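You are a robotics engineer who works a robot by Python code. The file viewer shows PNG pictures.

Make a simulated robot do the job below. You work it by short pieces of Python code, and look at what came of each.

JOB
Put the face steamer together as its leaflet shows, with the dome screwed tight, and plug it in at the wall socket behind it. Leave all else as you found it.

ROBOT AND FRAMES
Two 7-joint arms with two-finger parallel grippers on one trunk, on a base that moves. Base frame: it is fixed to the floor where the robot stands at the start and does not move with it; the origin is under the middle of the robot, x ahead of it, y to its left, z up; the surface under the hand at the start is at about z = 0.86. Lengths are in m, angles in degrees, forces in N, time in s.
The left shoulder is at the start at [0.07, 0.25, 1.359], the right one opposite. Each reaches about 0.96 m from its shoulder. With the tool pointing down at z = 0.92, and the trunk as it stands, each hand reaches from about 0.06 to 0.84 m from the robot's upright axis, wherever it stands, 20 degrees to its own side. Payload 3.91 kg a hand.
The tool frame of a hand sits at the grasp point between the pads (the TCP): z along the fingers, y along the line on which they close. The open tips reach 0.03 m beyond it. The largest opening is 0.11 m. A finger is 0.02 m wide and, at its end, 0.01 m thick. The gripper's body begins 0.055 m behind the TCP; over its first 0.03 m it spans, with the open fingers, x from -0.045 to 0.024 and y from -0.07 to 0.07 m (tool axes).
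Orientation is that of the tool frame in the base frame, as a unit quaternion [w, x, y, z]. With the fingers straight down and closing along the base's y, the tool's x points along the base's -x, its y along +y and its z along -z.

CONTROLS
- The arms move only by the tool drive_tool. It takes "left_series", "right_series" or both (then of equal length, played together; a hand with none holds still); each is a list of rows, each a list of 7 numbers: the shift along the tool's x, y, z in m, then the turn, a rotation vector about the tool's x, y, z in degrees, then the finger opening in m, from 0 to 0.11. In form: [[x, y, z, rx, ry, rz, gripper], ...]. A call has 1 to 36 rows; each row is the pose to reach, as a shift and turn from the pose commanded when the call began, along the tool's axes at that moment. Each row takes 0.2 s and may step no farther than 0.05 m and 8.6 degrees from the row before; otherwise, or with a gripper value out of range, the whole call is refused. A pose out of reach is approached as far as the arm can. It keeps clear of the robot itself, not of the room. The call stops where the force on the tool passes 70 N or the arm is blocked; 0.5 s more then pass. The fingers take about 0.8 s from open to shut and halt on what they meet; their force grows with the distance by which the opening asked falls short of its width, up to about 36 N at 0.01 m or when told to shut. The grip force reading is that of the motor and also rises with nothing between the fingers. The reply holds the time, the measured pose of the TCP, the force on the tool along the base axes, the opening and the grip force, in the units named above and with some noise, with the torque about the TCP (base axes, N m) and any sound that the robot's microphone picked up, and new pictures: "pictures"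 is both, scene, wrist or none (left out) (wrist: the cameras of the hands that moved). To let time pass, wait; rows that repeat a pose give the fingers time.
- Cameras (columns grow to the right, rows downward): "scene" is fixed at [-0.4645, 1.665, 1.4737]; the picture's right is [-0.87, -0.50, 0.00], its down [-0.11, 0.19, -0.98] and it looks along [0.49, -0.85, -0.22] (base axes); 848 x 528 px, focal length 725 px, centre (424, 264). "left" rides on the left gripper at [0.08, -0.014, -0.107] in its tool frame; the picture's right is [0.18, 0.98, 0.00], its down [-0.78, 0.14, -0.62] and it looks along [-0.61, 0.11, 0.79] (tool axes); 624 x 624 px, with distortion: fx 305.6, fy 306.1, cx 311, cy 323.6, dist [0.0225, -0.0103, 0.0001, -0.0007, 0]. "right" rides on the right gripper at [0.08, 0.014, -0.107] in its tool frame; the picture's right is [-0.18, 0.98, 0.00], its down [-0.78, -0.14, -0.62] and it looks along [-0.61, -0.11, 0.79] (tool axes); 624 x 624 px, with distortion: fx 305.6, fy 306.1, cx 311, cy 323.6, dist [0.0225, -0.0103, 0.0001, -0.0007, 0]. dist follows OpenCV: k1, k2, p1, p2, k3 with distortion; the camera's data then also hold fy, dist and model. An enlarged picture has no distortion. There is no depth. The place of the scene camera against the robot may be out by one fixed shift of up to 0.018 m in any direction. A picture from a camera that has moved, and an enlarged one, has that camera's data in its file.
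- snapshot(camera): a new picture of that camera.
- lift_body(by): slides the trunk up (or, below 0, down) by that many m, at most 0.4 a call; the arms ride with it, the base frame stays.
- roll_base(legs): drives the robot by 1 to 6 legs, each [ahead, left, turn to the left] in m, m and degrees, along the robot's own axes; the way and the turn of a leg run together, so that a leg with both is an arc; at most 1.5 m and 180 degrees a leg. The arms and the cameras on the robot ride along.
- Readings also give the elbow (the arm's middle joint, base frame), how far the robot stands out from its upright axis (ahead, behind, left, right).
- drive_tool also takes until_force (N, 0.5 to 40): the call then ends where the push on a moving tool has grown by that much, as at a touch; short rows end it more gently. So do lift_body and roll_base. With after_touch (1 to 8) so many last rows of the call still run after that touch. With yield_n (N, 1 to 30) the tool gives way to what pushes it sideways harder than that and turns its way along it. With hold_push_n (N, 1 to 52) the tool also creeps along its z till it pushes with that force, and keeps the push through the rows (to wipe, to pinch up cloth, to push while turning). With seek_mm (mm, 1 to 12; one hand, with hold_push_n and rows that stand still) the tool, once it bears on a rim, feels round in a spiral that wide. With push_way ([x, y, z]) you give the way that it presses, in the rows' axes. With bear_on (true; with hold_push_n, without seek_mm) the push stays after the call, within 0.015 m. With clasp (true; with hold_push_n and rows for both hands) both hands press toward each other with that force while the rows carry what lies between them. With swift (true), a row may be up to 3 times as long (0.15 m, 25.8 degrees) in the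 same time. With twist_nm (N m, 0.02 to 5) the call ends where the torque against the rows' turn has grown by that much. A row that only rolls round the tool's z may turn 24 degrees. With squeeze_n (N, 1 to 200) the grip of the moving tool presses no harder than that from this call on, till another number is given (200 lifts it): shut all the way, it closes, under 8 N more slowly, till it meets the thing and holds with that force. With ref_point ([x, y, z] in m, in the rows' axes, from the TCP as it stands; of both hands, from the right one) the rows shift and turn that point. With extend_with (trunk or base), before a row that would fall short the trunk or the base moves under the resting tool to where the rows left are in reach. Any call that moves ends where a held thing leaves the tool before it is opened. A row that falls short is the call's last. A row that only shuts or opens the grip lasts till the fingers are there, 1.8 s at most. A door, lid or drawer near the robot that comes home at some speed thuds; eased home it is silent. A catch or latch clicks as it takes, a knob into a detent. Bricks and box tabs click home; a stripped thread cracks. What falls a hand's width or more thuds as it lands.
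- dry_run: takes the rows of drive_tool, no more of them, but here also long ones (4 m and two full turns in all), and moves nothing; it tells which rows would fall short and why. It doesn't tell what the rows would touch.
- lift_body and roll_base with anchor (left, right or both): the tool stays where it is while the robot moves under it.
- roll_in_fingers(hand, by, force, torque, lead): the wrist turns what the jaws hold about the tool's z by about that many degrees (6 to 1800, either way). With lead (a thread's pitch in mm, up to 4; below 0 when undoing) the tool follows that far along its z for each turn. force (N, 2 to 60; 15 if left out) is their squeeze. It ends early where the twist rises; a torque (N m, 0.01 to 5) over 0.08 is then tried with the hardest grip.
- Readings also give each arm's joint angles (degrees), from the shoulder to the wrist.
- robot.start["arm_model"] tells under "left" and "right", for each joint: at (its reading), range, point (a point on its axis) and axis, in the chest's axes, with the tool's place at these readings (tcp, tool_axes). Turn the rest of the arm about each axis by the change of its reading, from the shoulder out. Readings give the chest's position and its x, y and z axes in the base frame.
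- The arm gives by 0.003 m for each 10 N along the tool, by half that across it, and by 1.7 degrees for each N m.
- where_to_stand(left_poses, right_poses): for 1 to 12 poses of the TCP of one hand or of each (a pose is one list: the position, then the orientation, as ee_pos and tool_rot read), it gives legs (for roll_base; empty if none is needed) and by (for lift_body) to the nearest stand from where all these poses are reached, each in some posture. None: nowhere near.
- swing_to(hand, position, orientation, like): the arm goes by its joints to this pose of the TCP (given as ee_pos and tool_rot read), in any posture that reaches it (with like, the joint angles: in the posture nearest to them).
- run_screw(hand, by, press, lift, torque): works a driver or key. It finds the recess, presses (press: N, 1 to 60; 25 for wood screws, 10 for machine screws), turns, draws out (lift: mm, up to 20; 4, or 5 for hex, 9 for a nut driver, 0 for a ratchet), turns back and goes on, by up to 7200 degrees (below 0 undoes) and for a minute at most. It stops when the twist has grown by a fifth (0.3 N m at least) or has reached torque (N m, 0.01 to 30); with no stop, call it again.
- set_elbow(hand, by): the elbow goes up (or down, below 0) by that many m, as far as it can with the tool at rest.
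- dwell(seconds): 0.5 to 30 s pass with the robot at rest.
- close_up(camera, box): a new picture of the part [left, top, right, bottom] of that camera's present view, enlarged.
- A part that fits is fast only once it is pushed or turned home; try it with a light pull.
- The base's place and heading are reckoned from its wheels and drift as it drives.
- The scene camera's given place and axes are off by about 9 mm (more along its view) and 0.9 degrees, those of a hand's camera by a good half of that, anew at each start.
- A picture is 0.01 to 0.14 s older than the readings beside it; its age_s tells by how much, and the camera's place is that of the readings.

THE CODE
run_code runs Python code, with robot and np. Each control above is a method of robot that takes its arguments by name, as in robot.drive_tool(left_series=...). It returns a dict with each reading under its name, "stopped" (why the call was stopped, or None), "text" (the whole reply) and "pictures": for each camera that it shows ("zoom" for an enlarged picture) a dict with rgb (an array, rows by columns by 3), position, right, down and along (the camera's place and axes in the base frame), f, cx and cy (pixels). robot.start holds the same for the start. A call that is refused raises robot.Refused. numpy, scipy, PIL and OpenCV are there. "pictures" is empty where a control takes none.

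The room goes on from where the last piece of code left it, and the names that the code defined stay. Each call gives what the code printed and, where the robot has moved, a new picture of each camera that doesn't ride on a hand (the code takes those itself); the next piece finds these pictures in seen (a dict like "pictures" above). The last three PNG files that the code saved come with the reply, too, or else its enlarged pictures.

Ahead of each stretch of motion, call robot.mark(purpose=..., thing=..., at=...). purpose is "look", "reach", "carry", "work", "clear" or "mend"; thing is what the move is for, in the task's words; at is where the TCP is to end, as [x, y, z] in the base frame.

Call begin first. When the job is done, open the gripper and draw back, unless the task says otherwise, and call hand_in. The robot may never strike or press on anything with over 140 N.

Request:
begin()

```text
The code runs in /workdir/runs/start0.
t: 0.0
left_ee_pos: [0.6567, 0.1853, 1.09]
left_tool_rot: [-0.001, 0.0, 1.0, 0.001]
left_ft_force: [-0.5, 0.6, -0.7]
left_moment: [0.01, -0.02, -0.01]
left_width: 0.1099
left_gripper_force: 0.2
left_joint angles: [73.8, 33.9, -76.5, 85.9, 76.2, -93.1, 50.2]
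left_elbow: [0.3995, 0.4568, 1.2662]
right_ee_pos: [0.474, -0.3786, 1.0779]
right_tool_rot: [-0.001, 0.0, 1.0, 0.0]
right_ft_force: [0.4, 0.2, -1.0]
right_moment: [-0.02, -0.01, 0.02]
right_width: 0.1102
right_gripper_force: 0.1
right_joint angles: [33.9, 65.0, -37.4, 118.4, -108.7, 98.8, -138.4]
right_elbow: [0.1828, -0.6058, 1.2163]
trunk travel left (down, up): [-0.794, 0.146]
robot x, y, heading: [0.0004, 0.0029, 0.0]
stands out: [0.712, 0.29, 0.537, 0.694]
chest position: [0.0054, -0.0008, 1.3578]
chest axes: [[1.0, 0.0, -0.0037], [0.0, 1.0, 0.0007], [0.0037, -0.0007, 1.0]]
at 0 s; pictures: scene
```

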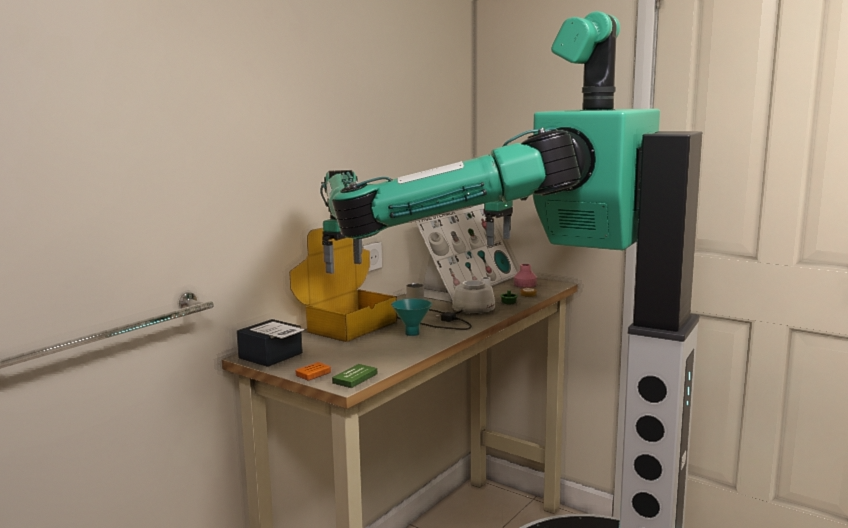

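```python
from PIL import Image
import os
def save(p,name):
    Image.fromarray(p['rgb']).save(name)
print(robot.start.keys())
L=robot.snapshot(camera='left'); R=robot.snapshot(camera='right')
print(L['text'])
pl=L['pictures']['left']; pr=R['pictures']['right']
print({k:v for k,v in pl.items() if k!='rgb'})
z=robot.close_up(camera='scene',box=[380,190,560,340])
save(z['pictures']['zoom'],'z.png'); save(pl,'l.png'); save(pr,'r.png')
print(robot.start['arm_model'])
```

```text
dict_keys(['stopped', 'text', 't', 'left_ee_pos', 'left_tool_rot', 'left_ft_force', 'left_moment', 'left_width', 'left_gripper_force', 'left_joint angles', 'left_elbow', 'right_ee_pos', 'right_tool_rot', 'right_ft_force', 'right_moment', 'right_width', 'right_gripper_force', 'right_joint angles', 'right_elbow', 'trunk travel left (down, up)', 'robot x, y, heading', 'stands out', 'chest position', 'chest axes', 'pictures', 'arm_model'])
taken
{'position': array([0.5766, 0.171 , 1.1978]), 'right': array([-0.1789,  0.9839,  0.0017]), 'down': array([0.7759, 0.1401, 0.6151]), 'along': array([ 0.6049,  0.1113, -0.7885]), 'f': 305.6, 'cx': 311.0, 'cy': 323.6, 'fy': 306.1, 'dist': array([ 0.0225, -0.0103,  0.0001, -0.0007,  0.    ]), 'model': 'radial', 'age_s': 0.016}
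{'left': {'at': [73.76, 33.87, -76.5, 85.95, 76.16, -93.13, 50.16], 'range': [[-66.0, 170.0], [-23.0, 147.0], [-147.0, 147.0], [2.0, 144.0], [-164.0, 164.0], [-115.0, 115.0], [-172.0, 172.0]], 'point': [[0.065, 0.1754, 0.0004], [0.065, 0.251, 0.0004], [0.1607, 0.3179, -0.0272], [0.3959, 0.4577, -0.09], [0.4868, 0.3793, -0.0877], [0.6478, 0.1866, -0.0728], [0.6482, 0.1865, -0.1278]], 'axis': [[0.0, -1.0, 0.0007], [0.2761, 0.0007, 0.9611], [-0.7981, -0.5571, 0.2297], [-0.1434, -0.1946, -0.9703], [-0.6402, 0.766, -0.059], [-0.7671, -0.6415, -0.0045], [-0.0063, 0.0005, 1.0]], 'slides': [False, False, False, False, False, False, False], 'tcp': [0.6491, 0.1865, -0.2628], 'tool_axes': [[-1.0, -0.0011, -0.0063], [-0.0011, 1.0, -0.0005], [0.0063, -0.0005, -1.0]]}, 'right': {'at': [33.93, 65.03, -37.36, 118.38, -108.66, 98.82, -138.39], 'range': [[-66.0, 170.0], [-23.0, 147.0], [-147.0, 147.0], [2.0, 144.0], [-164.0, 164.0], [-115.0, 115.0], [-172.0, 172.0]], 'point': [[0.065, -0.1734, 0.0007], [0.065, -0.249, 0.0008], [0.0934, -0.3578, -0.0411], [0.1791, -0.6066, -0.1389], [0.2798, -0.5424, -0.1265], [0.4654, -0.3772, -0.0869], [0.4658, -0.3773, -0.1419]], 'axis': [[0.0, -1.0, 0.0007], [-0.8277, -0.0004, -0.5612], [0.2369, -0.9068, -0.3487], [0.0979, -0.3348, 0.9372], [0.7378, 0.6564, 0.1574], [-0.6641, 0.7476, -0.005], [0.0064, -0.0009, -1.0]], 'slides': [False, False, False, False, False, False, False], 'tcp': [0.4666, -0.3774, -0.2769], 'tool_axes': [[-1.0, -0.0001, -0.0064], [-0.0001, 1.0, -0.001], [0.0064, -0.0009, -1.0]]}}
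at 0 s; pictures: z.png, l.png, r.png
```

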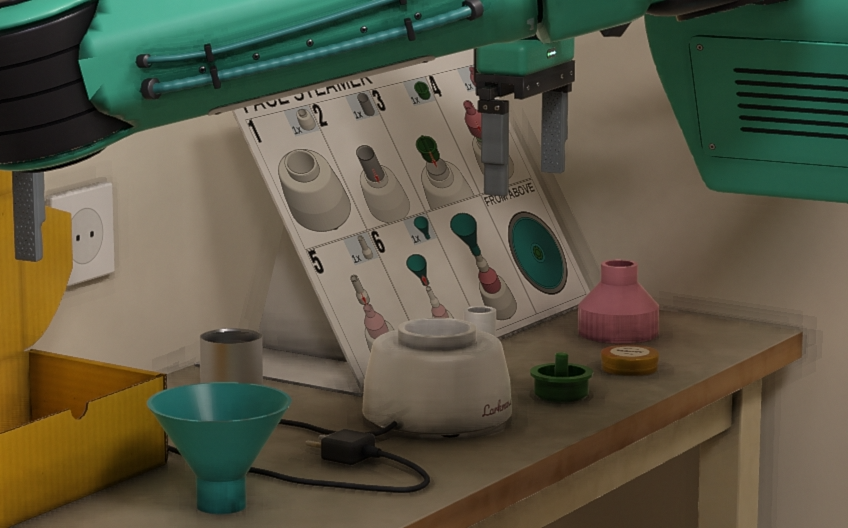

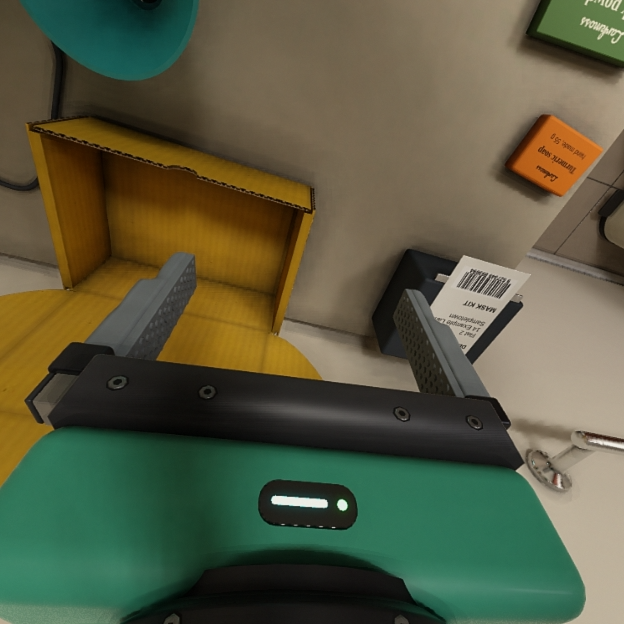

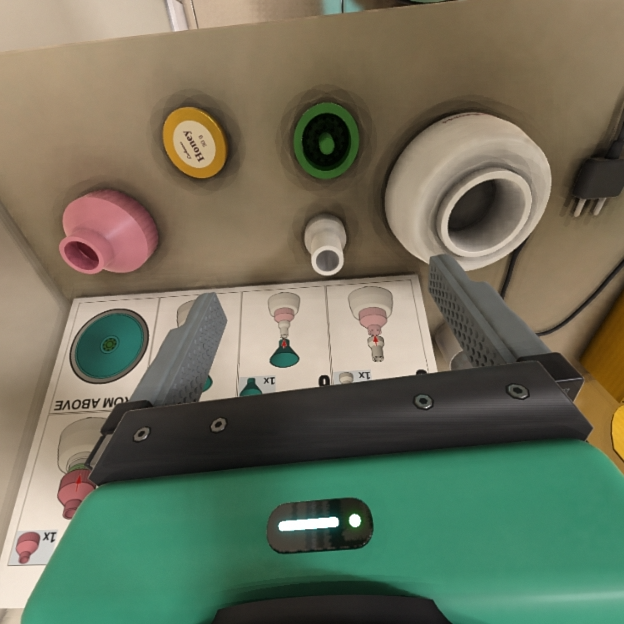

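```python
def zoom(cam,box,name,rot=False):
    z=robot.close_up(camera=cam,box=box)['pictures']['zoom']
    im=Image.fromarray(z['rgb'])
    if rot: im=im.rotate(180)
    im.save(name); return z
z1=zoom('scene',[412,205,522,275],'a.png')
z2=zoom('scene',[430,235,530,305],'b.png')
z3=zoom('right',[210,250,440,440],'c.png',True)
print({k:v for k,v in z3.items() if k!='rgb'}, z3['rgb'].shape)
```

```text
{'position': array([ 0.3942, -0.3655,  1.1834]), 'right': array([1.778e-01, 9.841e-01, 7.000e-04]), 'down': array([ 0.7758, -0.1406,  0.615 ]), 'along': array([ 0.6053, -0.1088, -0.7885]), 'f': 831.3, 'cx': 273.9, 'cy': 254.1, 'age_s': 0.018} (624, 624, 3)
at 0 s; pictures: a.png, b.png, c.png
```

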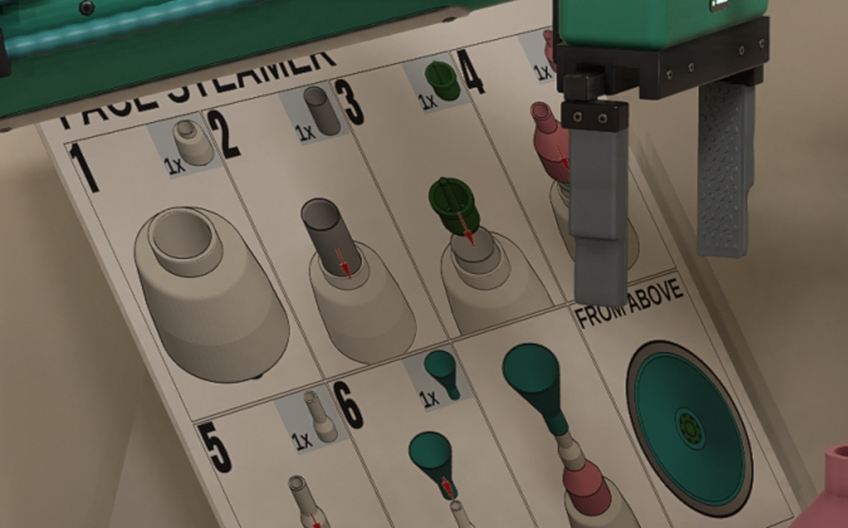

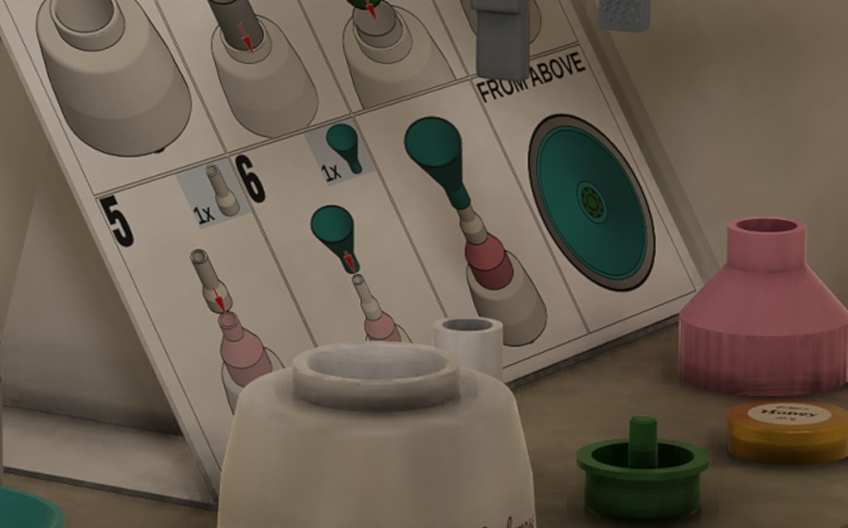

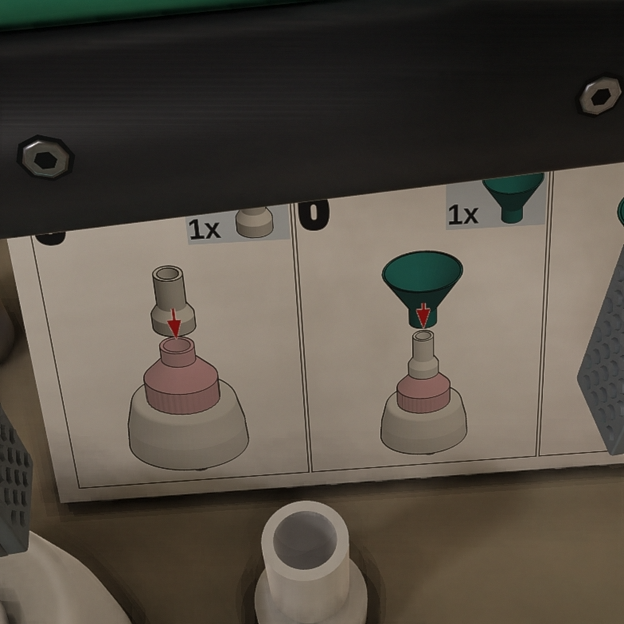

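```python
zb=zoom('right',[370,90,570,290],'a.png')
zg=zoom('right',[260,90,400,290],'b.png')
zp=zoom('right',[40,90,250,300],'c.png')
for z in (zb,zg,zp): print({k:v for k,v in z.items() if k!='rgb'}, z['rgb'].shape)
```

```text
{'position': array([ 0.3942, -0.3655,  1.1834]), 'right': array([1.778e-01, 9.841e-01, 7.000e-04]), 'down': array([ 0.7758, -0.1406,  0.615 ]), 'along': array([ 0.6053, -0.1088, -0.7885]), 'f': 962.5, 'cx': -184.6, 'cy': 728.2, 'age_s': 0.018} (624, 624, 3)
{'position': array([ 0.3942, -0.3655,  1.1834]), 'right': array([1.778e-01, 9.841e-01, 7.000e-04]), 'down': array([ 0.7758, -0.1406,  0.615 ]), 'along': array([ 0.6053, -0.1088, -0.7885]), 'f': 965.0, 'cx': 252.0, 'cy': 729.8, 'age_s': 0.018} (624, 624, 3)
{'position': array([ 0.3942, -0.3655,  1.1834]), 'right': array([1.778e-01, 9.841e-01, 7.000e-04]), 'down': array([ 0.7758, -0.1406,  0.615 ]), 'along': array([ 0.6053, -0.1088, -0.7885]), 'f': 918.3, 'cx': 804.5, 'cy': 693.9, 'age_s': 0.018} (624, 624, 3)
at 0 s; pictures: a.png, b.png, c.png
```

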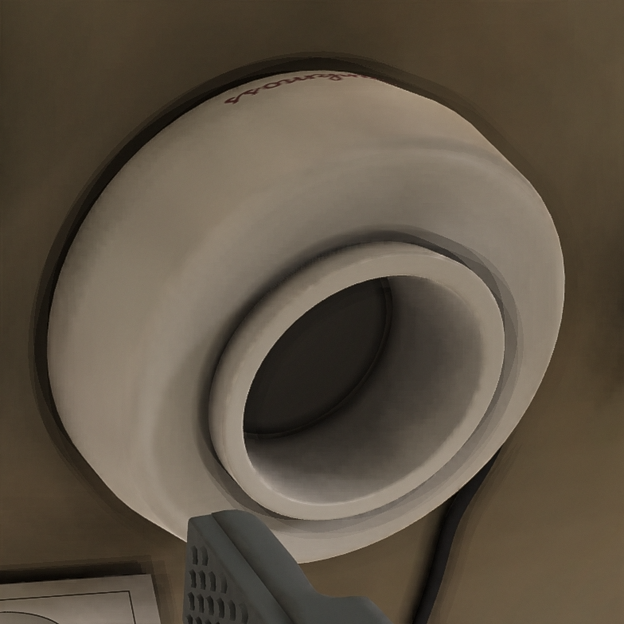

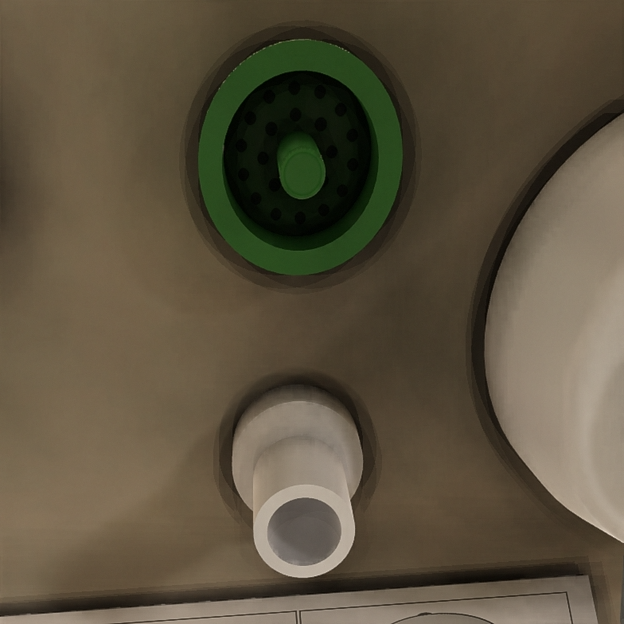

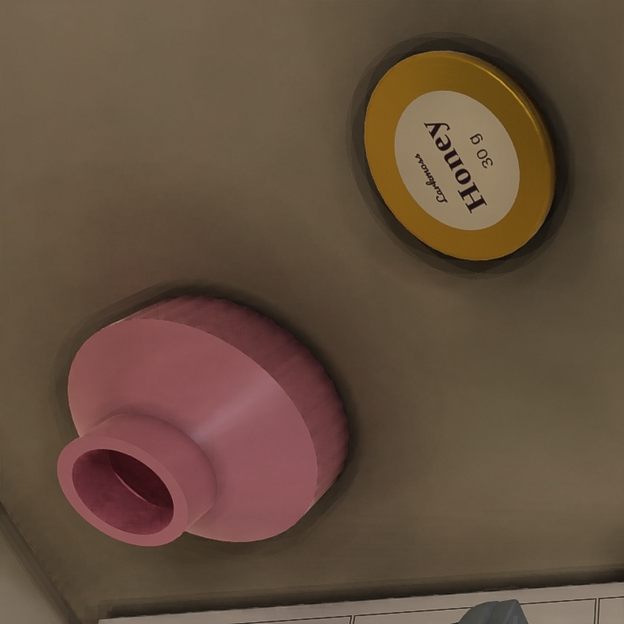

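```python
s1=zoom('scene',[380,265,500,345],'a.png')
s2=zoom('scene',[440,250,560,325],'b.png')
s3=zoom('scene',[330,220,430,300],'c.png')
for z in (s1,s2,s3): print({k:v for k,v in z.items() if k!='rgb'}, z['rgb'].shape)
```

```text
{'position': array([-0.4645,  1.665 ,  1.4737]), 'right': array([-0.8672, -0.498 ,  0.    ]), 'down': array([-0.1102,  0.1919, -0.9752]), 'along': array([ 0.4857, -0.8457, -0.2213]), 'f': 4787.2, 'cx': 318.4, 'cy': -6.6, 'age_s': 0.046} (528, 848, 3)
{'position': array([-0.4645,  1.665 ,  1.4737]), 'right': array([-0.8672, -0.498 ,  0.    ]), 'down': array([-0.1102,  0.1919, -0.9752]), 'along': array([ 0.4857, -0.8457, -0.2213]), 'f': 5106.4, 'cx': -111.0, 'cy': 98.6, 'age_s': 0.046} (528, 848, 3)
{'position': array([-0.4645,  1.665 ,  1.4737]), 'right': array([-0.8672, -0.498 ,  0.    ]), 'down': array([-0.1102,  0.1919, -0.9752]), 'along': array([ 0.4857, -0.8457, -0.2213]), 'f': 4787.2, 'cx': 714.4, 'cy': 290.4, 'age_s': 0.046} (528, 848, 3)
at 0 s; pictures: a.png, b.png, c.png
```

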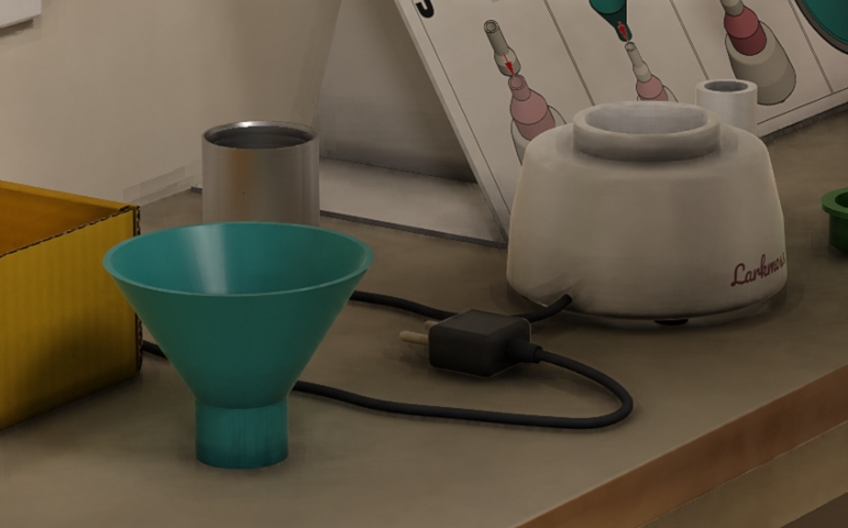

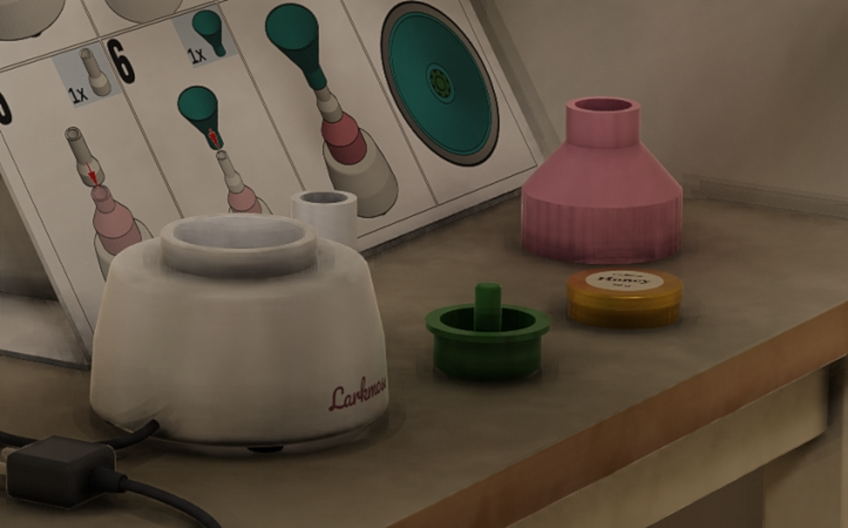

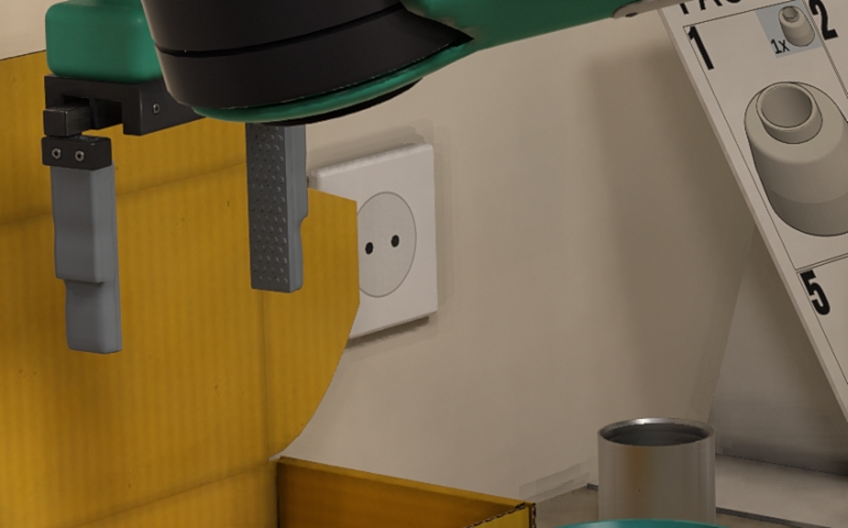

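```python
import cv2
from scipy.spatial.transform import Rotation as Rot
from scipy.optimize import least_squares
np.set_printoptions(precision=4,suppress=True)
def ray(p,u,v):
    if 'dist' in p and p.get('dist') is not None:
        K=np.array([[p['f'],0,p['cx']],[0,p['fy'],p['cy']],[0,0,1]])
        x,y=cv2.undistortPoints(np.array([[[u,v]]],float),K,np.array(p['dist'],float))[0,0]
    else:
        x=(u-p['cx'])/p['f']; y=(v-p['cy'])/p['f']
    d=np.array(p['along'])+x*np.array(p['right'])+y*np.array(p['down'])
    return np.array(p['position']),d/np.linalg.norm(d)
def onz(p,u,v,z):
    o,d=ray(p,u,v); return o+d*(z-o[2])/d[2]
def onx(p,u,v,x):
    o,d=ray(p,u,v); return o+d*(x-o[0])/d[0]
def proj(p,P):
    P=np.atleast_2d(P)-np.array(p['position'])
    x=P@np.array(p['right']); y=P@np.array(p['down']); z=P@np.array(p['along'])
    x=x/z;y=y/z
    if 'dist' in p and p.get('dist') is not None:
        k1,k2,p1,p2,k3=p['dist']; r2=x*x+y*y
        s=1+k1*r2+k2*r2*r2+k3*r2**3
        x,y=x*s+2*p1*x*y+p2*(r2+2*x*x), y*s+p1*(r2+2*y*y)+2*p2*x*y
        return np.c_[p['f']*x+p['cx'],p['fy']*y+p['cy']]
    return np.c_[p['f']*x+p['cx'],p['f']*y+p['cy']]
def tri(*obs):
    A=np.zeros((3,3));b=np.zeros(3);rs=[]
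    for p,u,v in obs:
        o,d=ray(p,u,v); M=np.eye(3)-np.outer(d,d); A+=M;b+=M@o; rs.append((o,d))
    X=np.linalg.solve(A,b)
    return X,[round(float(np.linalg.norm(np.cross(X-o,d))),4) for o,d in rs]
print('base collar',tri((zb,360,388),(s2,238,232)))
print('basket knob',tri((zg,302,173),(s2,488,286)))
print('neck top',tri((zg,304,531),(s2,324,198)))
print('dome top',tri((zp,122,492),(s2,603,104)))
print('honey',tri((zp,458,159),(s2,625,280)))
# finger tips in scene
print(proj(s3,[[0.6567,0.1853+0.06,1.06],[0.6567,0.1853-0.06,1.06]]))
print(proj(z1,[[0.474,-0.3786+0.06,1.048],[0.474,-0.3786-0.06,1.048]]))
```

```text
base collar (array([ 0.481 , -0.2535,  0.9396]), [0.0172, 0.0172])
basket knob (array([ 0.4176, -0.3667,  0.8923]), [0.0202, 0.0202])
neck top (array([ 0.5016, -0.3784,  0.9252]), [0.0196, 0.0196])
dome top (array([ 0.4614, -0.6045,  0.9199]), [0.0208, 0.0208])
honey (array([ 0.3993, -0.4838,  0.8663]), [0.0204, 0.0204])
[[ 22.9562 309.8004]
 [206.7585 251.9085]]
[[526.9747 275.6948]
 [648.7373 228.9776]]
at 0 s; pictures: none, as the robot has not moved
```

```python
zf=zoom('right',[150,220,500,420],'a.png')
zq=zoom('right',[500,100,624,260],'b.png')
zc=zoom('right',[400,240,624,440],'c.png')
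print(z1['f'],z1['cx'],z1['cy'])
for z in (zf,zq,zc): print(z['f'],z['cx'],z['cy'])
```

```text
5471.1 99.7 445.0
548.1 286.8 318.3
1202.8 -656.1 871.4
861.8 -250.2 266.1
at 0 s; pictures: a.png, b.png, c.png
```

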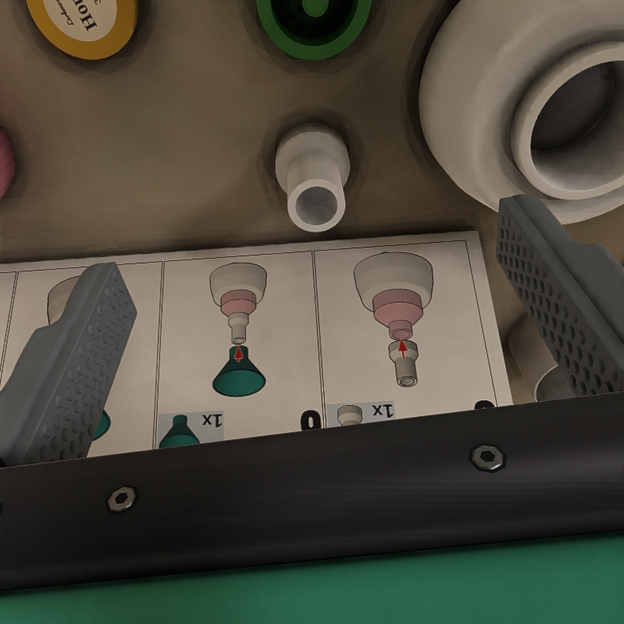

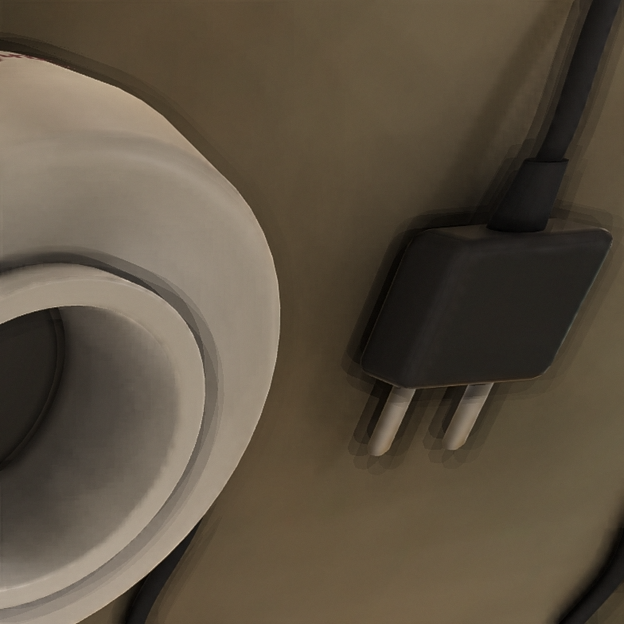

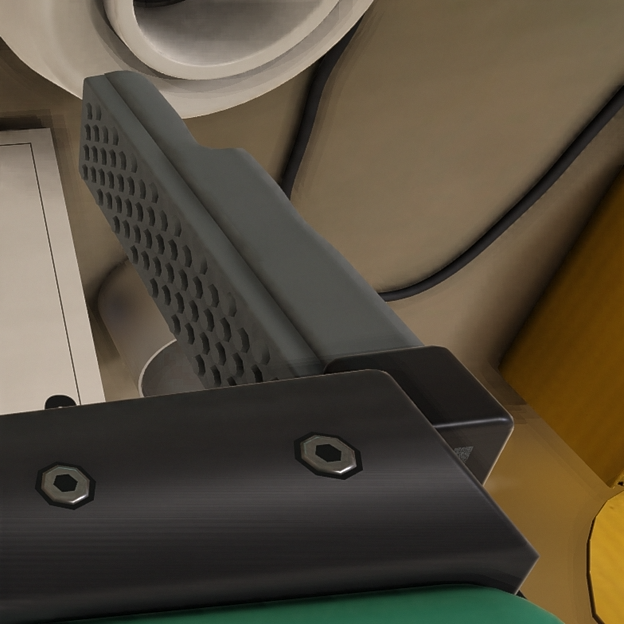

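```python
zl=zoom('left',[0,0,330,330],'a.png')
zl2=zoom('left',[150,150,480,400],'b.png')
s4=zoom('scene',[280,220,440,350],'c.png')
for z in (zl,zl2,s4): print(z['f'],z['cx'],z['cy'])
```

```text
579.7 587.8 611.7
581.2 304.1 403.3
2946.0 683.9 178.7
at 0 s; pictures: a.png, b.png, c.png
```

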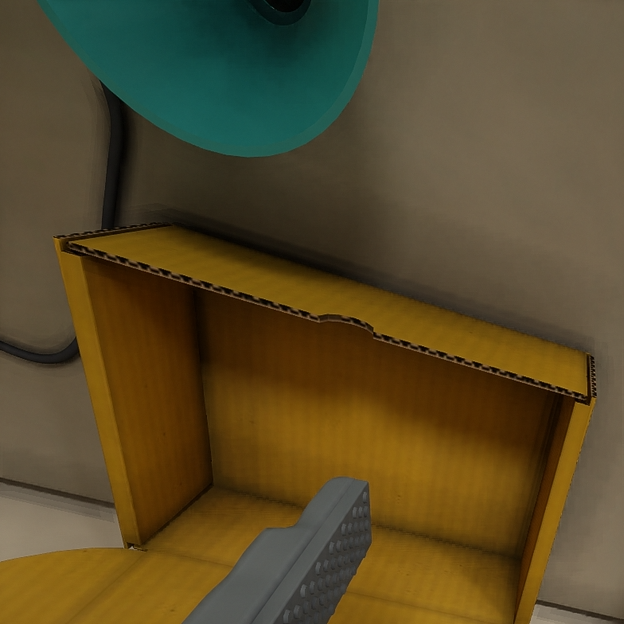

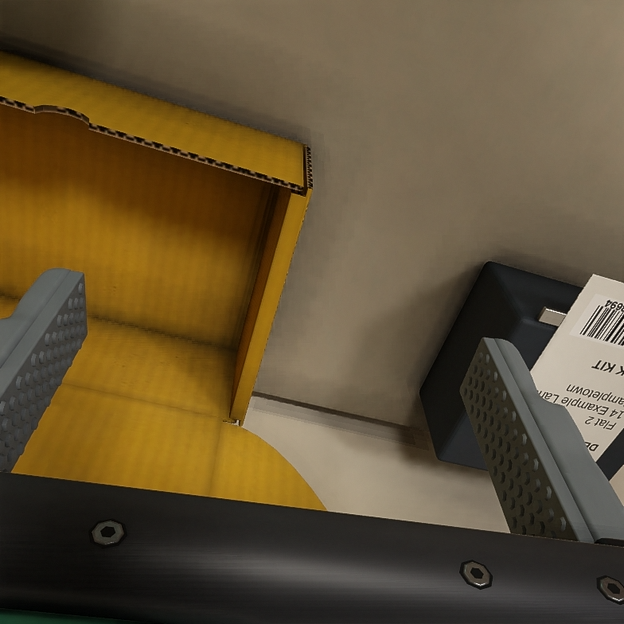

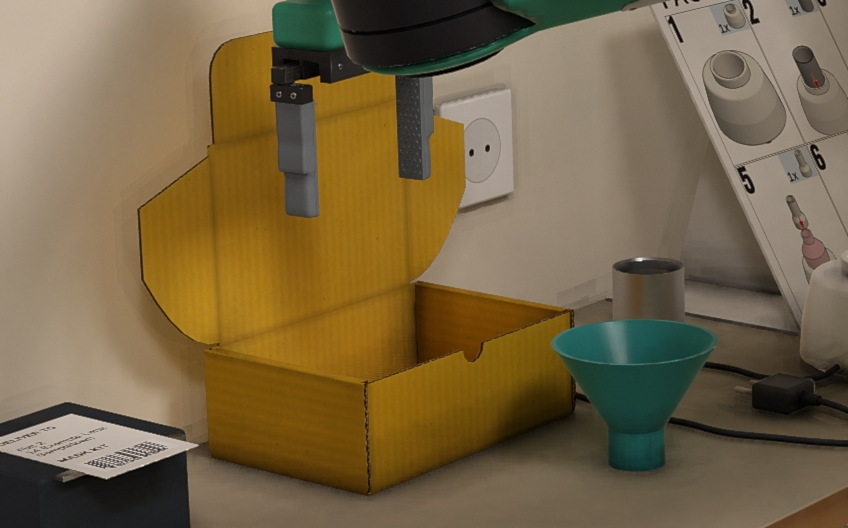

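```python
def Rq(q): return Rot.from_quat([q[1],q[2],q[3],q[0]]).as_matrix()
def corr(p,c):
    # c: 6 numbers, shift and rotation in the camera's own axes
    B=np.c_[p['right'],p['down'],p['along']]
    U,_,Vt=np.linalg.svd(B);B=U@Vt
    B2=B@Rot.from_rotvec(c[3:6]).as_matrix()
    q=dict(p); q['position']=np.array(p['position'])+B@c[:3]
    q['right'],q['down'],q['along']=B2.T
    return q
S=robot.start
def tp(h,v,S=S): return np.array(S[h+'_ee_pos'])+Rq(S[h+'_tool_rot'])@np.array(v)
known=[('r',zf,(117,263),tp('right',[.01,-.055,.03])),('r',zf,(138,312),tp('right',[-.01,-.055,.03])),
('r',zf,(499,199),tp('right',[.01,.055,.03])),('r',zf,(497,256),tp('right',[-.01,.055,.03])),
('l',zl2,(85,273),tp('left',[.01,-.055,.03])),('l',zl2,(87,321),tp('left',[-.01,-.055,.03])),
('l',zl2,(485,338),tp('left',[.01,.055,.03])),('l',zl2,(460,390),tp('left',[-.01,.055,.03])),
('s',s3,(250,288),tp('left',[-.01,-.055,.03])),('s',s3,(290,292),tp('left',[.01,-.055,.03])),
('s',s3,(68,349),tp('left',[-.01,.065,.03])),('s',s3,(107,353),tp('left',[.01,.065,.03])),
('s',z1,(697,254),tp('right',[-.01,-.055,.03])),('s',z1,(737,257),tp('right',[.01,-.055,.03])),
('s',z1,(576,303),tp('right',[-.01,.065,.03])),('s',z1,(614,306),tp('right',[.01,.065,.03]))]
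pts={'collar':[('r',zb,(360,388)),('s',s2,(238,232))],
'knob':[('r',zg,(302,173)),('s',s2,(488,286))],
'neck':[('r',zg,(304,531)),('s',s2,(324,198))],
'dome':[('r',zp,(122,492)),('s',s2,(603,104))],
'honey':[('r',zp,(458,159)),('s',s2,(625,280))],
'pin1':[('r',zq,(378,452)),('s',s1,(428,324))],
'pin2':[('r',zq,(452,447)),('s',s1,(402,336))],
'bFLt':[('l',zl,(594,400)),('s',s4,(366,382))],
'bFLb':[('l',zl,(593,353)),('s',s4,(369,494))],
'bFRt':[('l',zl,(54,237)),('s',s4,(573,310))],
'bFRb':[('l',zl,(167,224)),('s',s4,(574,412))],
'leaf':[('r',zf,(478,231)),('s',s1,(505,245))]}
names=list(pts)
def res(x,verbose=False):
    C={'r':x[0:6],'l':x[6:12],'s':x[12:18]}; r=[]
    for k,sg in (('r',(.003,.005)),('l',(.003,.005)),('s',(.012,.010))):
        r+=list(C[k][:3]/sg[0])+list(C[k][3:]/sg[1])
    for k,p,uv,P in known:
        e=(proj(corr(p,C[k]),P)[0]-uv); r+=list(e/3)
        if verbose: print(k,e)
    for i,n in enumerate(names):
        P=x[18+3*i:21+3*i]
        for k,p,uv in pts[n]:
            e=(proj(corr(p,C[k]),P)[0]-uv); r+=list(e/(6 if n=='leaf' else 2))
            if verbose: print(n,k,e,P)
        if n in('bFLb','bFRb'): r.append((P[2]-0.86)/0.004)
    return np.array(r)
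x0=np.r_[np.zeros(18),np.concatenate([tri(*[(p,*uv) for k,p,uv in pts[n]])[0] for n in names])]
sol=least_squares(res,x0); res(sol.x,True); print(sol.x[:18].reshape(3,6),sol.cost)
CAL={'right':sol.x[0:6],'left':sol.x[6:12],'scene':sol.x[12:18]}
```

```text
r [-1.5392 -3.2195]
r [0.9243 0.9413]
r [ 0.5003 -2.095 ]
r [-1.0553  2.8768]
l [ 0.1674 -5.7712]
l [ 1.3774 11.3045]
l [ 0.1406 -3.7553]
l [0.633  0.2579]
s [0.0669 0.2201]
s [0.2748 0.7964]
s [-0.5818 -0.861 ]
s [1.8441 0.291 ]
s [-1.7809 -0.8701]
s [ 1.3696 -0.3188]
s [-2.608  -1.1926]
s [ 3.9541 -0.2623]
collar r [0.9764 2.094 ] [ 0.495  -0.2475  0.9402]
collar s [3.399  1.9897] [ 0.495  -0.2475  0.9402]
knob r [-0.2751 -0.3899] [ 0.4304 -0.3631  0.8976]
knob s [-0.876  -0.1343] [ 0.4304 -0.3631  0.8976]
neck r [-0.0369 -0.0717] [ 0.5177 -0.3769  0.9256]
neck s [-0.114 -0.054] [ 0.5177 -0.3769  0.9256]
dome r [-0.0923 -0.1047] [ 0.471  -0.5924  0.9309]
dome s [-0.2679  0.0104] [ 0.471  -0.5924  0.9309]
honey r [-0.2107 -0.232 ] [ 0.4112 -0.4764  0.8762]
honey s [-0.593   0.0369] [ 0.4112 -0.4764  0.8762]
pin1 r [-0.1909 -0.4589] [ 0.5429 -0.122   0.8694]
pin1 s [-0.6875 -0.496 ] [ 0.5429 -0.122   0.8694]
pin2 r [-0.1873 -0.4586] [ 0.5454 -0.1028  0.8686]
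pin2 s [-0.6733 -0.501 ] [ 0.5454 -0.1028  0.8686]
bFLt l [-0.4096 -1.0218] [0.6546 0.1925 0.9373]
bFLt s [-1.6205 -0.4332] [0.6546 0.1925 0.9373]
bFLb l [0.1416 0.3924] [0.6541 0.1927 0.8606]
bFLb s [0.5253 0.2016] [0.6541 0.1927 0.8606]
bFRt l [-0.217  -0.2624] [ 0.6325 -0.0242  0.9359]
bFRt s [-0.8793  0.2726] [ 0.6325 -0.0242  0.9359]
bFRb l [-0.1793 -0.2097] [ 0.6337 -0.0242  0.8604]
bFRb s [-0.5396  0.2096] [ 0.6337 -0.0242  0.8604]
leaf r [-0.2108 -0.4942] [ 0.5865 -0.2762  0.8622]
leaf s [-0.3181 -0.2198] [ 0.5865 -0.2762  0.8622]
[[-0.0037 -0.0018 -0.0045  0.0029 -0.0043  0.0023]
 [ 0.0046 -0.0005 -0.0051  0.0027  0.0001 -0.0045]
 [-0.0029 -0.0018 -0.0072  0.0051 -0.0128  0.0149]] 25.303108933677976
at 0 s; pictures: none, as the robot has not moved
```

```python
cs=lambda p:corr(p,CAL['scene']); cr=lambda p:corr(p,CAL['right']); cl=lambda p:corr(p,CAL['left'])
def fitcirc(p,uvs,z):
    P=np.array([onz(p,u,v,z)[:2] for u,v in uvs])
    c0=P.mean(0)
    s=least_squares(lambda x:np.linalg.norm(P-x[:2],axis=1)-x[2],[*c0,0.02])
    return s.x,np.abs(s.fun).max()
def scale(p,P): return (np.array(P)-p['position'])@p['along']/p['f']
print('funnel bottom',onz(cs(s1),242,456,0.86)); F=onz(cs(s1),242,456,0.86); k=scale(cs(s1),F); print(k, 'neck d',92*k,'rim d',270*k,'h',(456-258)*k/0.965, 'neck h',(456-398)*k/.965)
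print('cup',tri((cs(s1),261,134),(cr(zc),200,385)))
for z in (0.91,0.92,0.93,0.94): print(z,onz(cs(s1),261,134,z))
print('cup bottom edge',onz(cr(zc),98,300,0.86),onz(cr(zc),125,262,0.86))
print('wall foot',onz(cl(zl),2,482,0.86),onz(cl(zl),110,507,0.86),onz(cl(zl),620,622,0.86),onz(cl(zl2),255,396,0.86),onz(cl(zl2),415,428,0.86))
print('base inner',fitcirc(cr(zb),[(244,420),(390,277),(484,350),(330,505),(290,319),(440,450),(258,475),(445,285)],0.94))
print('base outer',fitcirc(cr(zb),[(505,345),(320,520),(455,458),(240,490),(485,285)],0.94))
print('base low',fitcirc(cr(zb),[(48,350),(310,69),(130,170),(70,445),(220,90)],0.87))
print('basket',fitcirc(cr(zg),[(199,165),(303,39),(402,150),(297,275),(230,75),(375,230)],0.883))
print('basket in',fitcirc(cr(zg),[(224,165),(302,71),(378,155),(298,251)],0.883))
print('neck top',fitcirc(cr(zg),[(253,533),(305,485),(355,530),(304,577)],0.9256))
print('neck top in',fitcirc(cr(zg),[(267,533),(305,498),(341,530),(304,565)],0.9256))
print('dome top',fitcirc(cr(zp),[(58,470),(100,436),(188,510),(145,546)],0.931))
print('dome low',fitcirc(cr(zp),[(70,385),(145,319),(317,470),(235,541),(250,365)],0.885))
k=scale(cs(s2),[0.471,-0.5924,0.9]); print('dome d',162*k,'spout',73*k,'h',(245-104)*k/.97,'skirt h',(263-205)*k/.97,'spout h',(147-111)*k/.97)
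k=scale(cs(s2),[0.495,-0.2475,0.9]); print('base d',296*k,'shoulder',262*k,'collar',155*k,'collar h',(276-251)*k/.97)
k=scale(cs(s2),[0.43,-0.363,0.9]); print('basket rim',124*k,'body',107*k,'knob',25*k, 'rim z',0.8976-(322-286)*k/.97)
k=scale(cs(s1),[0.66,-0.22,0.9]); print('cup d',117*k)
for x in (0.79,0.80,0.81,0.82): print('socket',onx(cs(s3),369,248,x),onx(cs(s3),395,241,x))
```

```text
funnel bottom [0.5327 0.0547 0.86  ]
0.00041542502328158226 neck d 0.03821910214190557 rim d 0.1121647562860272 h 0.08523746591684278 neck h 0.024968550622105463
cup (array([ 0.6918, -0.2248,  0.9181]), [0.0018, 0.0018])
0.91 [ 0.7045 -0.2478  0.91  ]
0.92 [ 0.6839 -0.2139  0.92  ]
0.93 [ 0.6633 -0.18    0.93  ]
0.94 [ 0.6426 -0.1462  0.94  ]
cup bottom edge [ 0.6896 -0.2498  0.86  ] [ 0.6677 -0.2386  0.86  ]
wall foot [ 0.7985 -0.1625  0.86  ] [ 0.8049 -0.1005  0.86  ] [0.8381 0.2486 0.86  ] [0.8328 0.186  0.86  ] [0.8409 0.311  0.86  ]
base inner (array([ 0.497 , -0.2474,  0.0292]), np.float64(0.0011581321998641349))
base outer (array([ 0.4973, -0.2474,  0.034 ]), np.float64(0.0005302470223552888))
base low (array([ 0.4986, -0.2455,  0.0673]), np.float64(0.0013016005186685387))
basket (array([ 0.4304, -0.3631,  0.0276]), np.float64(0.00046276537329416334))
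basket in (array([ 0.4308, -0.3628,  0.0212]), np.float64(0.0001839680987075938))
neck top (array([ 0.5182, -0.377 ,  0.0149]), np.float64(0.00011122960648115264))
neck top in (array([ 0.5181, -0.377 ,  0.0108]), np.float64(5.961924300605832e-05))
dome top (array([ 0.4715, -0.5919,  0.0179]), np.float64(5.227162031782445e-05))
dome low (array([ 0.473 , -0.5958,  0.0389]), np.float64(0.001086729175602992))
dome d 0.07909505391497246 spout 0.035641598369092524 h 0.07097112512416391 skirt h 0.029193796150365294 spout h 0.018120287265743974
base d 0.12841210668501155 shoulder 0.1136620674036251 collar 0.0672428261357324 collar h 0.011181048575944862
basket rim 0.05536613447676378 body 0.04777561604043326 knob 0.011162527112250761 rim z 0.8810288257302669
cup d 0.05558223263567635
socket [ 0.79   -0.1325  1.0148] [ 0.79   -0.1541  1.014 ]
socket [ 0.8    -0.1468  1.0111] [ 0.8    -0.1686  1.0103]
socket [ 0.81   -0.1612  1.0074] [ 0.81   -0.1832  1.0066]
socket [ 0.82   -0.1756  1.0037] [ 0.82   -0.1977  1.003 ]
at 0 s; pictures: none, as the robot has not moved
```

```python
zr=zoom('right',[0,280,200,600],'a.png',False)
print(zr['f'],zr['cx'],zr['cy'])
for z in (0.87,0.875,0.88,0.885,0.89,0.895):
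    pts_=[(388,290),(383,345),(350,395),(300,428),(255,437)]
    print(z,[round(float(np.linalg.norm(onz(cr(zb),u,v,z)[:2]-[0.497,-0.2474])),4) for u,v in pts_])
s5=zoom('scene',[395,195,535,315],'b.png')
print(s5['f'],s5['cx'],s5['cy'])
```

```text
601.6 640.1 85.3
0.87 [0.0378, 0.0416, 0.0427, 0.0411, 0.0381]
0.875 [0.0354, 0.0386, 0.0394, 0.0381, 0.0358]
0.88 [0.0332, 0.0356, 0.0362, 0.0352, 0.0335]
0.885 [0.031, 0.0326, 0.033, 0.0323, 0.0314]
0.89 [0.0291, 0.0297, 0.0297, 0.0295, 0.0295]
0.895 [0.0273, 0.0268, 0.0265, 0.0267, 0.0277]
3191.5 243.6 303.6
at 0 s; pictures: a.png, b.png
```

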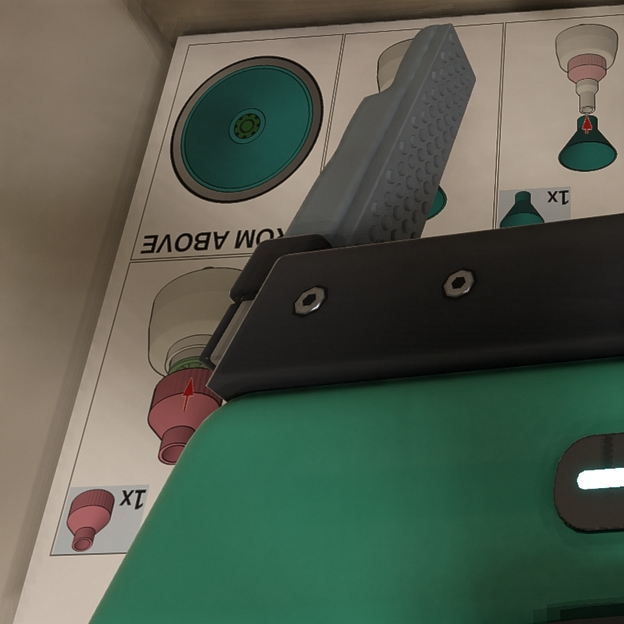

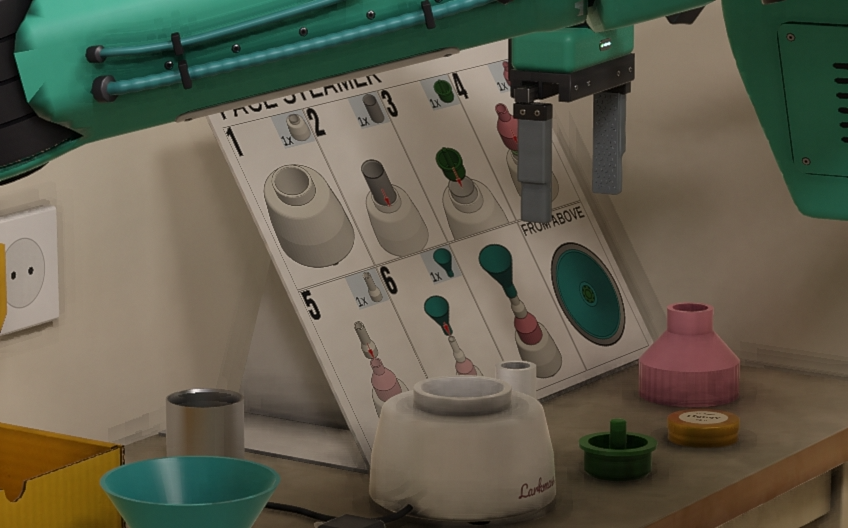

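```python
A=tri((cr(zr),130,261),(cs(z1),677,271)); B=tri((cr(zr),248,125),(cs(z1),690,429)); C=tri((cr(zr),188,44),(cs(z2),696,291)); 
print(A,B,C)
D=np.array([0.5865,-0.2762,0.8622]); E=onz(cr(zr),177,36,0.8622); print(E)
n=np.cross(E-D,A[0]-D); n/=np.linalg.norm(n); print(n)
def onplane(p,u,v,P0,n):
    o,d=ray(p,u,v); return o+d*((P0-o)@n)/(d@n)
for uv in [(207,117),(285,290),(368,470),(512,42)]: print(uv,onplane(cs(s5),*uv,D,n))
print(onplane(cr(zr),51,555,D,n))
print(onz(cs(s5),165,435,0.86))
import inspect
print([m for m in dir(robot) if not m.startswith('_')])
```

```text
(array([ 0.6102, -0.692 ,  0.9859]), [0.0003, 0.0003]) (array([ 0.5778, -0.6371,  0.922 ]), [0.0, 0.0]) (array([ 0.545 , -0.6857,  0.8723]), [0.0002, 0.0002])
[ 0.543  -0.699   0.8622]
[-0.8772  0.0903  0.4715]
(207, 117) [ 0.719  -0.2819  1.1099]
(285, 290) [ 0.6542 -0.2785  0.9885]
(368, 470) [ 0.5867 -0.277   0.8628]
(512, 42) [ 0.6775 -0.703   1.1133]
[ 0.6717 -0.6936  1.1007]
[ 0.775  -0.3039  0.86  ]
['Refused', 'start']
at 0 s; pictures: none, as the robot has not moved
```

```python
ps=S['pictures']['scene']
for uv in [(488,484),(540,497),(612,516)]: print('floor',onz(cs(ps),*uv,0.0))
print('table corner',onz(cs(s5),847,375,0.86),onz(cs(s5),690,345,0.86),onz(cs(ps),578,284,0.86),onz(cs(ps),346,397,0.86),onz(cs(ps),222,361,0.86))
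print('right cam table edge',onz(cr(pr),2,207,0.86),onz(cr(pr),68,298,0.86))
from scipy.spatial.transform import Slerp
def Rdown(yaw,tilt=0):
    # yaw about base z from the start attitude; tilt about tool y (positive: fingers point away from the camera side)
    R0=np.array([[-1,0,0],[0,1,0],[0,0,-1.]])
    return Rot.from_euler('z',yaw,degrees=True).as_matrix()@R0@Rot.from_euler('y',-tilt,degrees=True).as_matrix()
def quat(R):
    q=Rot.from_matrix(R).as_quat(); return [float(q[3]),float(q[0]),float(q[1]),float(q[2])]
CMD={h:[np.array(S[h+'_ee_pos']),Rq(S[h+'_tool_rot']),0.11] for h in('left','right')}
CMD['left'][1]=Rdown(0);CMD['right'][1]=Rdown(0)
def mkrows(h,wps,step=0.04,astep=7.5,smooth=True,n=None):
    p0,R0,g0=CMD[h]
    P=[p0]+[np.array(w[0],float) for w in wps]; Rs=[R0]+[w[1] for w in wps]; G=[g0]+[w[2] for w in wps]
    cost=[max(np.linalg.norm(P[i+1]-P[i])/step,np.degrees(Rot.from_matrix(Rs[i].T@Rs[i+1]).magnitude())/astep,1e-3) for i in range(len(wps))]
    T=np.r_[0,np.cumsum(cost)]
    N=n or max(1,int(np.ceil(T[-1]-1e-6)))
    sl=Slerp(T,Rot.from_matrix(np.array(Rs)))
    ts=np.linspace(0,T[-1],N+1)[1:]
    rows=[]
    P=np.array(P)
    for t in ts:
        t=min(t,T[-1])
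        w=min(0.8,t,T[-1]-t) if smooth else 0
        tt=np.linspace(t-w,t+w,9)
        p=np.array([np.interp(tt,T,P[:,k]).mean() for k in range(3)])
        R=sl(t).as_matrix()
        rows.append([*map(float,R0.T@(p-p0)),*map(float,np.degrees(Rot.from_matrix(R0.T@R).as_rotvec())),float(np.clip(np.interp(t,T,G),0,0.11))])
    return rows
print(Rdown(-90,12))
rows=mkrows('right',[([0.60,-0.23,1.06],Rdown(-70,6),0.1),([0.69,-0.215,1.02],Rdown(-92,10),0.09),([0.69,-0.222,0.94],Rdown(-92,10),0.09)])
r=robot.dry_run(right_series=rows); print(len(rows)); print(r)
rows=mkrows('right',[([0.47,-0.59,1.0],Rdown(-90,0),0.1),([0.47,-0.59,0.9],Rdown(-90,0),0.1)])
r=robot.dry_run(right_series=rows); print(len(rows)); print(r)
```

```text
floor [ 0.6625 -0.7014  0.    ]
floor [ 0.4466 -0.7088  0.    ]
floor [ 0.1698 -0.7117  0.    ]
table corner [ 0.3837 -0.7097  0.86  ] [ 0.5361 -0.7514  0.86  ] [ 0.3135 -0.6837  0.86  ] [0.4329 0.4956 0.86  ] [0.8424 0.4573 0.86  ]
right cam table edge [ 0.4305 -0.7004  0.86  ] [ 0.5425 -0.7072  0.86  ]
[[-0.      1.      0.    ]
 [ 0.9781  0.     -0.2079]
 [-0.2079  0.     -0.9781]]
15
{'stopped': None, 'text': 'every row is in reach', 'every row is in reach': '', 'pictures': {}}
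15
{'stopped': None, 'text': 'every row is in reach', 'every row is in reach': '', 'pictures': {}}
at 0 s; pictures: scene
```

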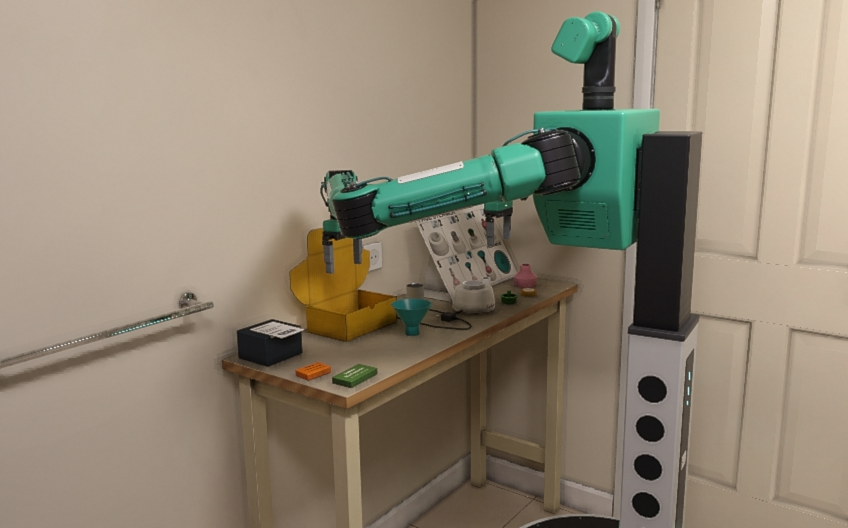

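```python
s6=zoom('scene',[440,410,640,528],'a.png')
s7=zoom('scene',[490,230,640,330],'b.png')
zw=zoom('right',[0,0,250,330],'c.png')
print(s6['f'],s7['f'],zw['f'])
```

```text
3075.4 3829.8 579.8
at 0 s; pictures: a.png, b.png, c.png
```

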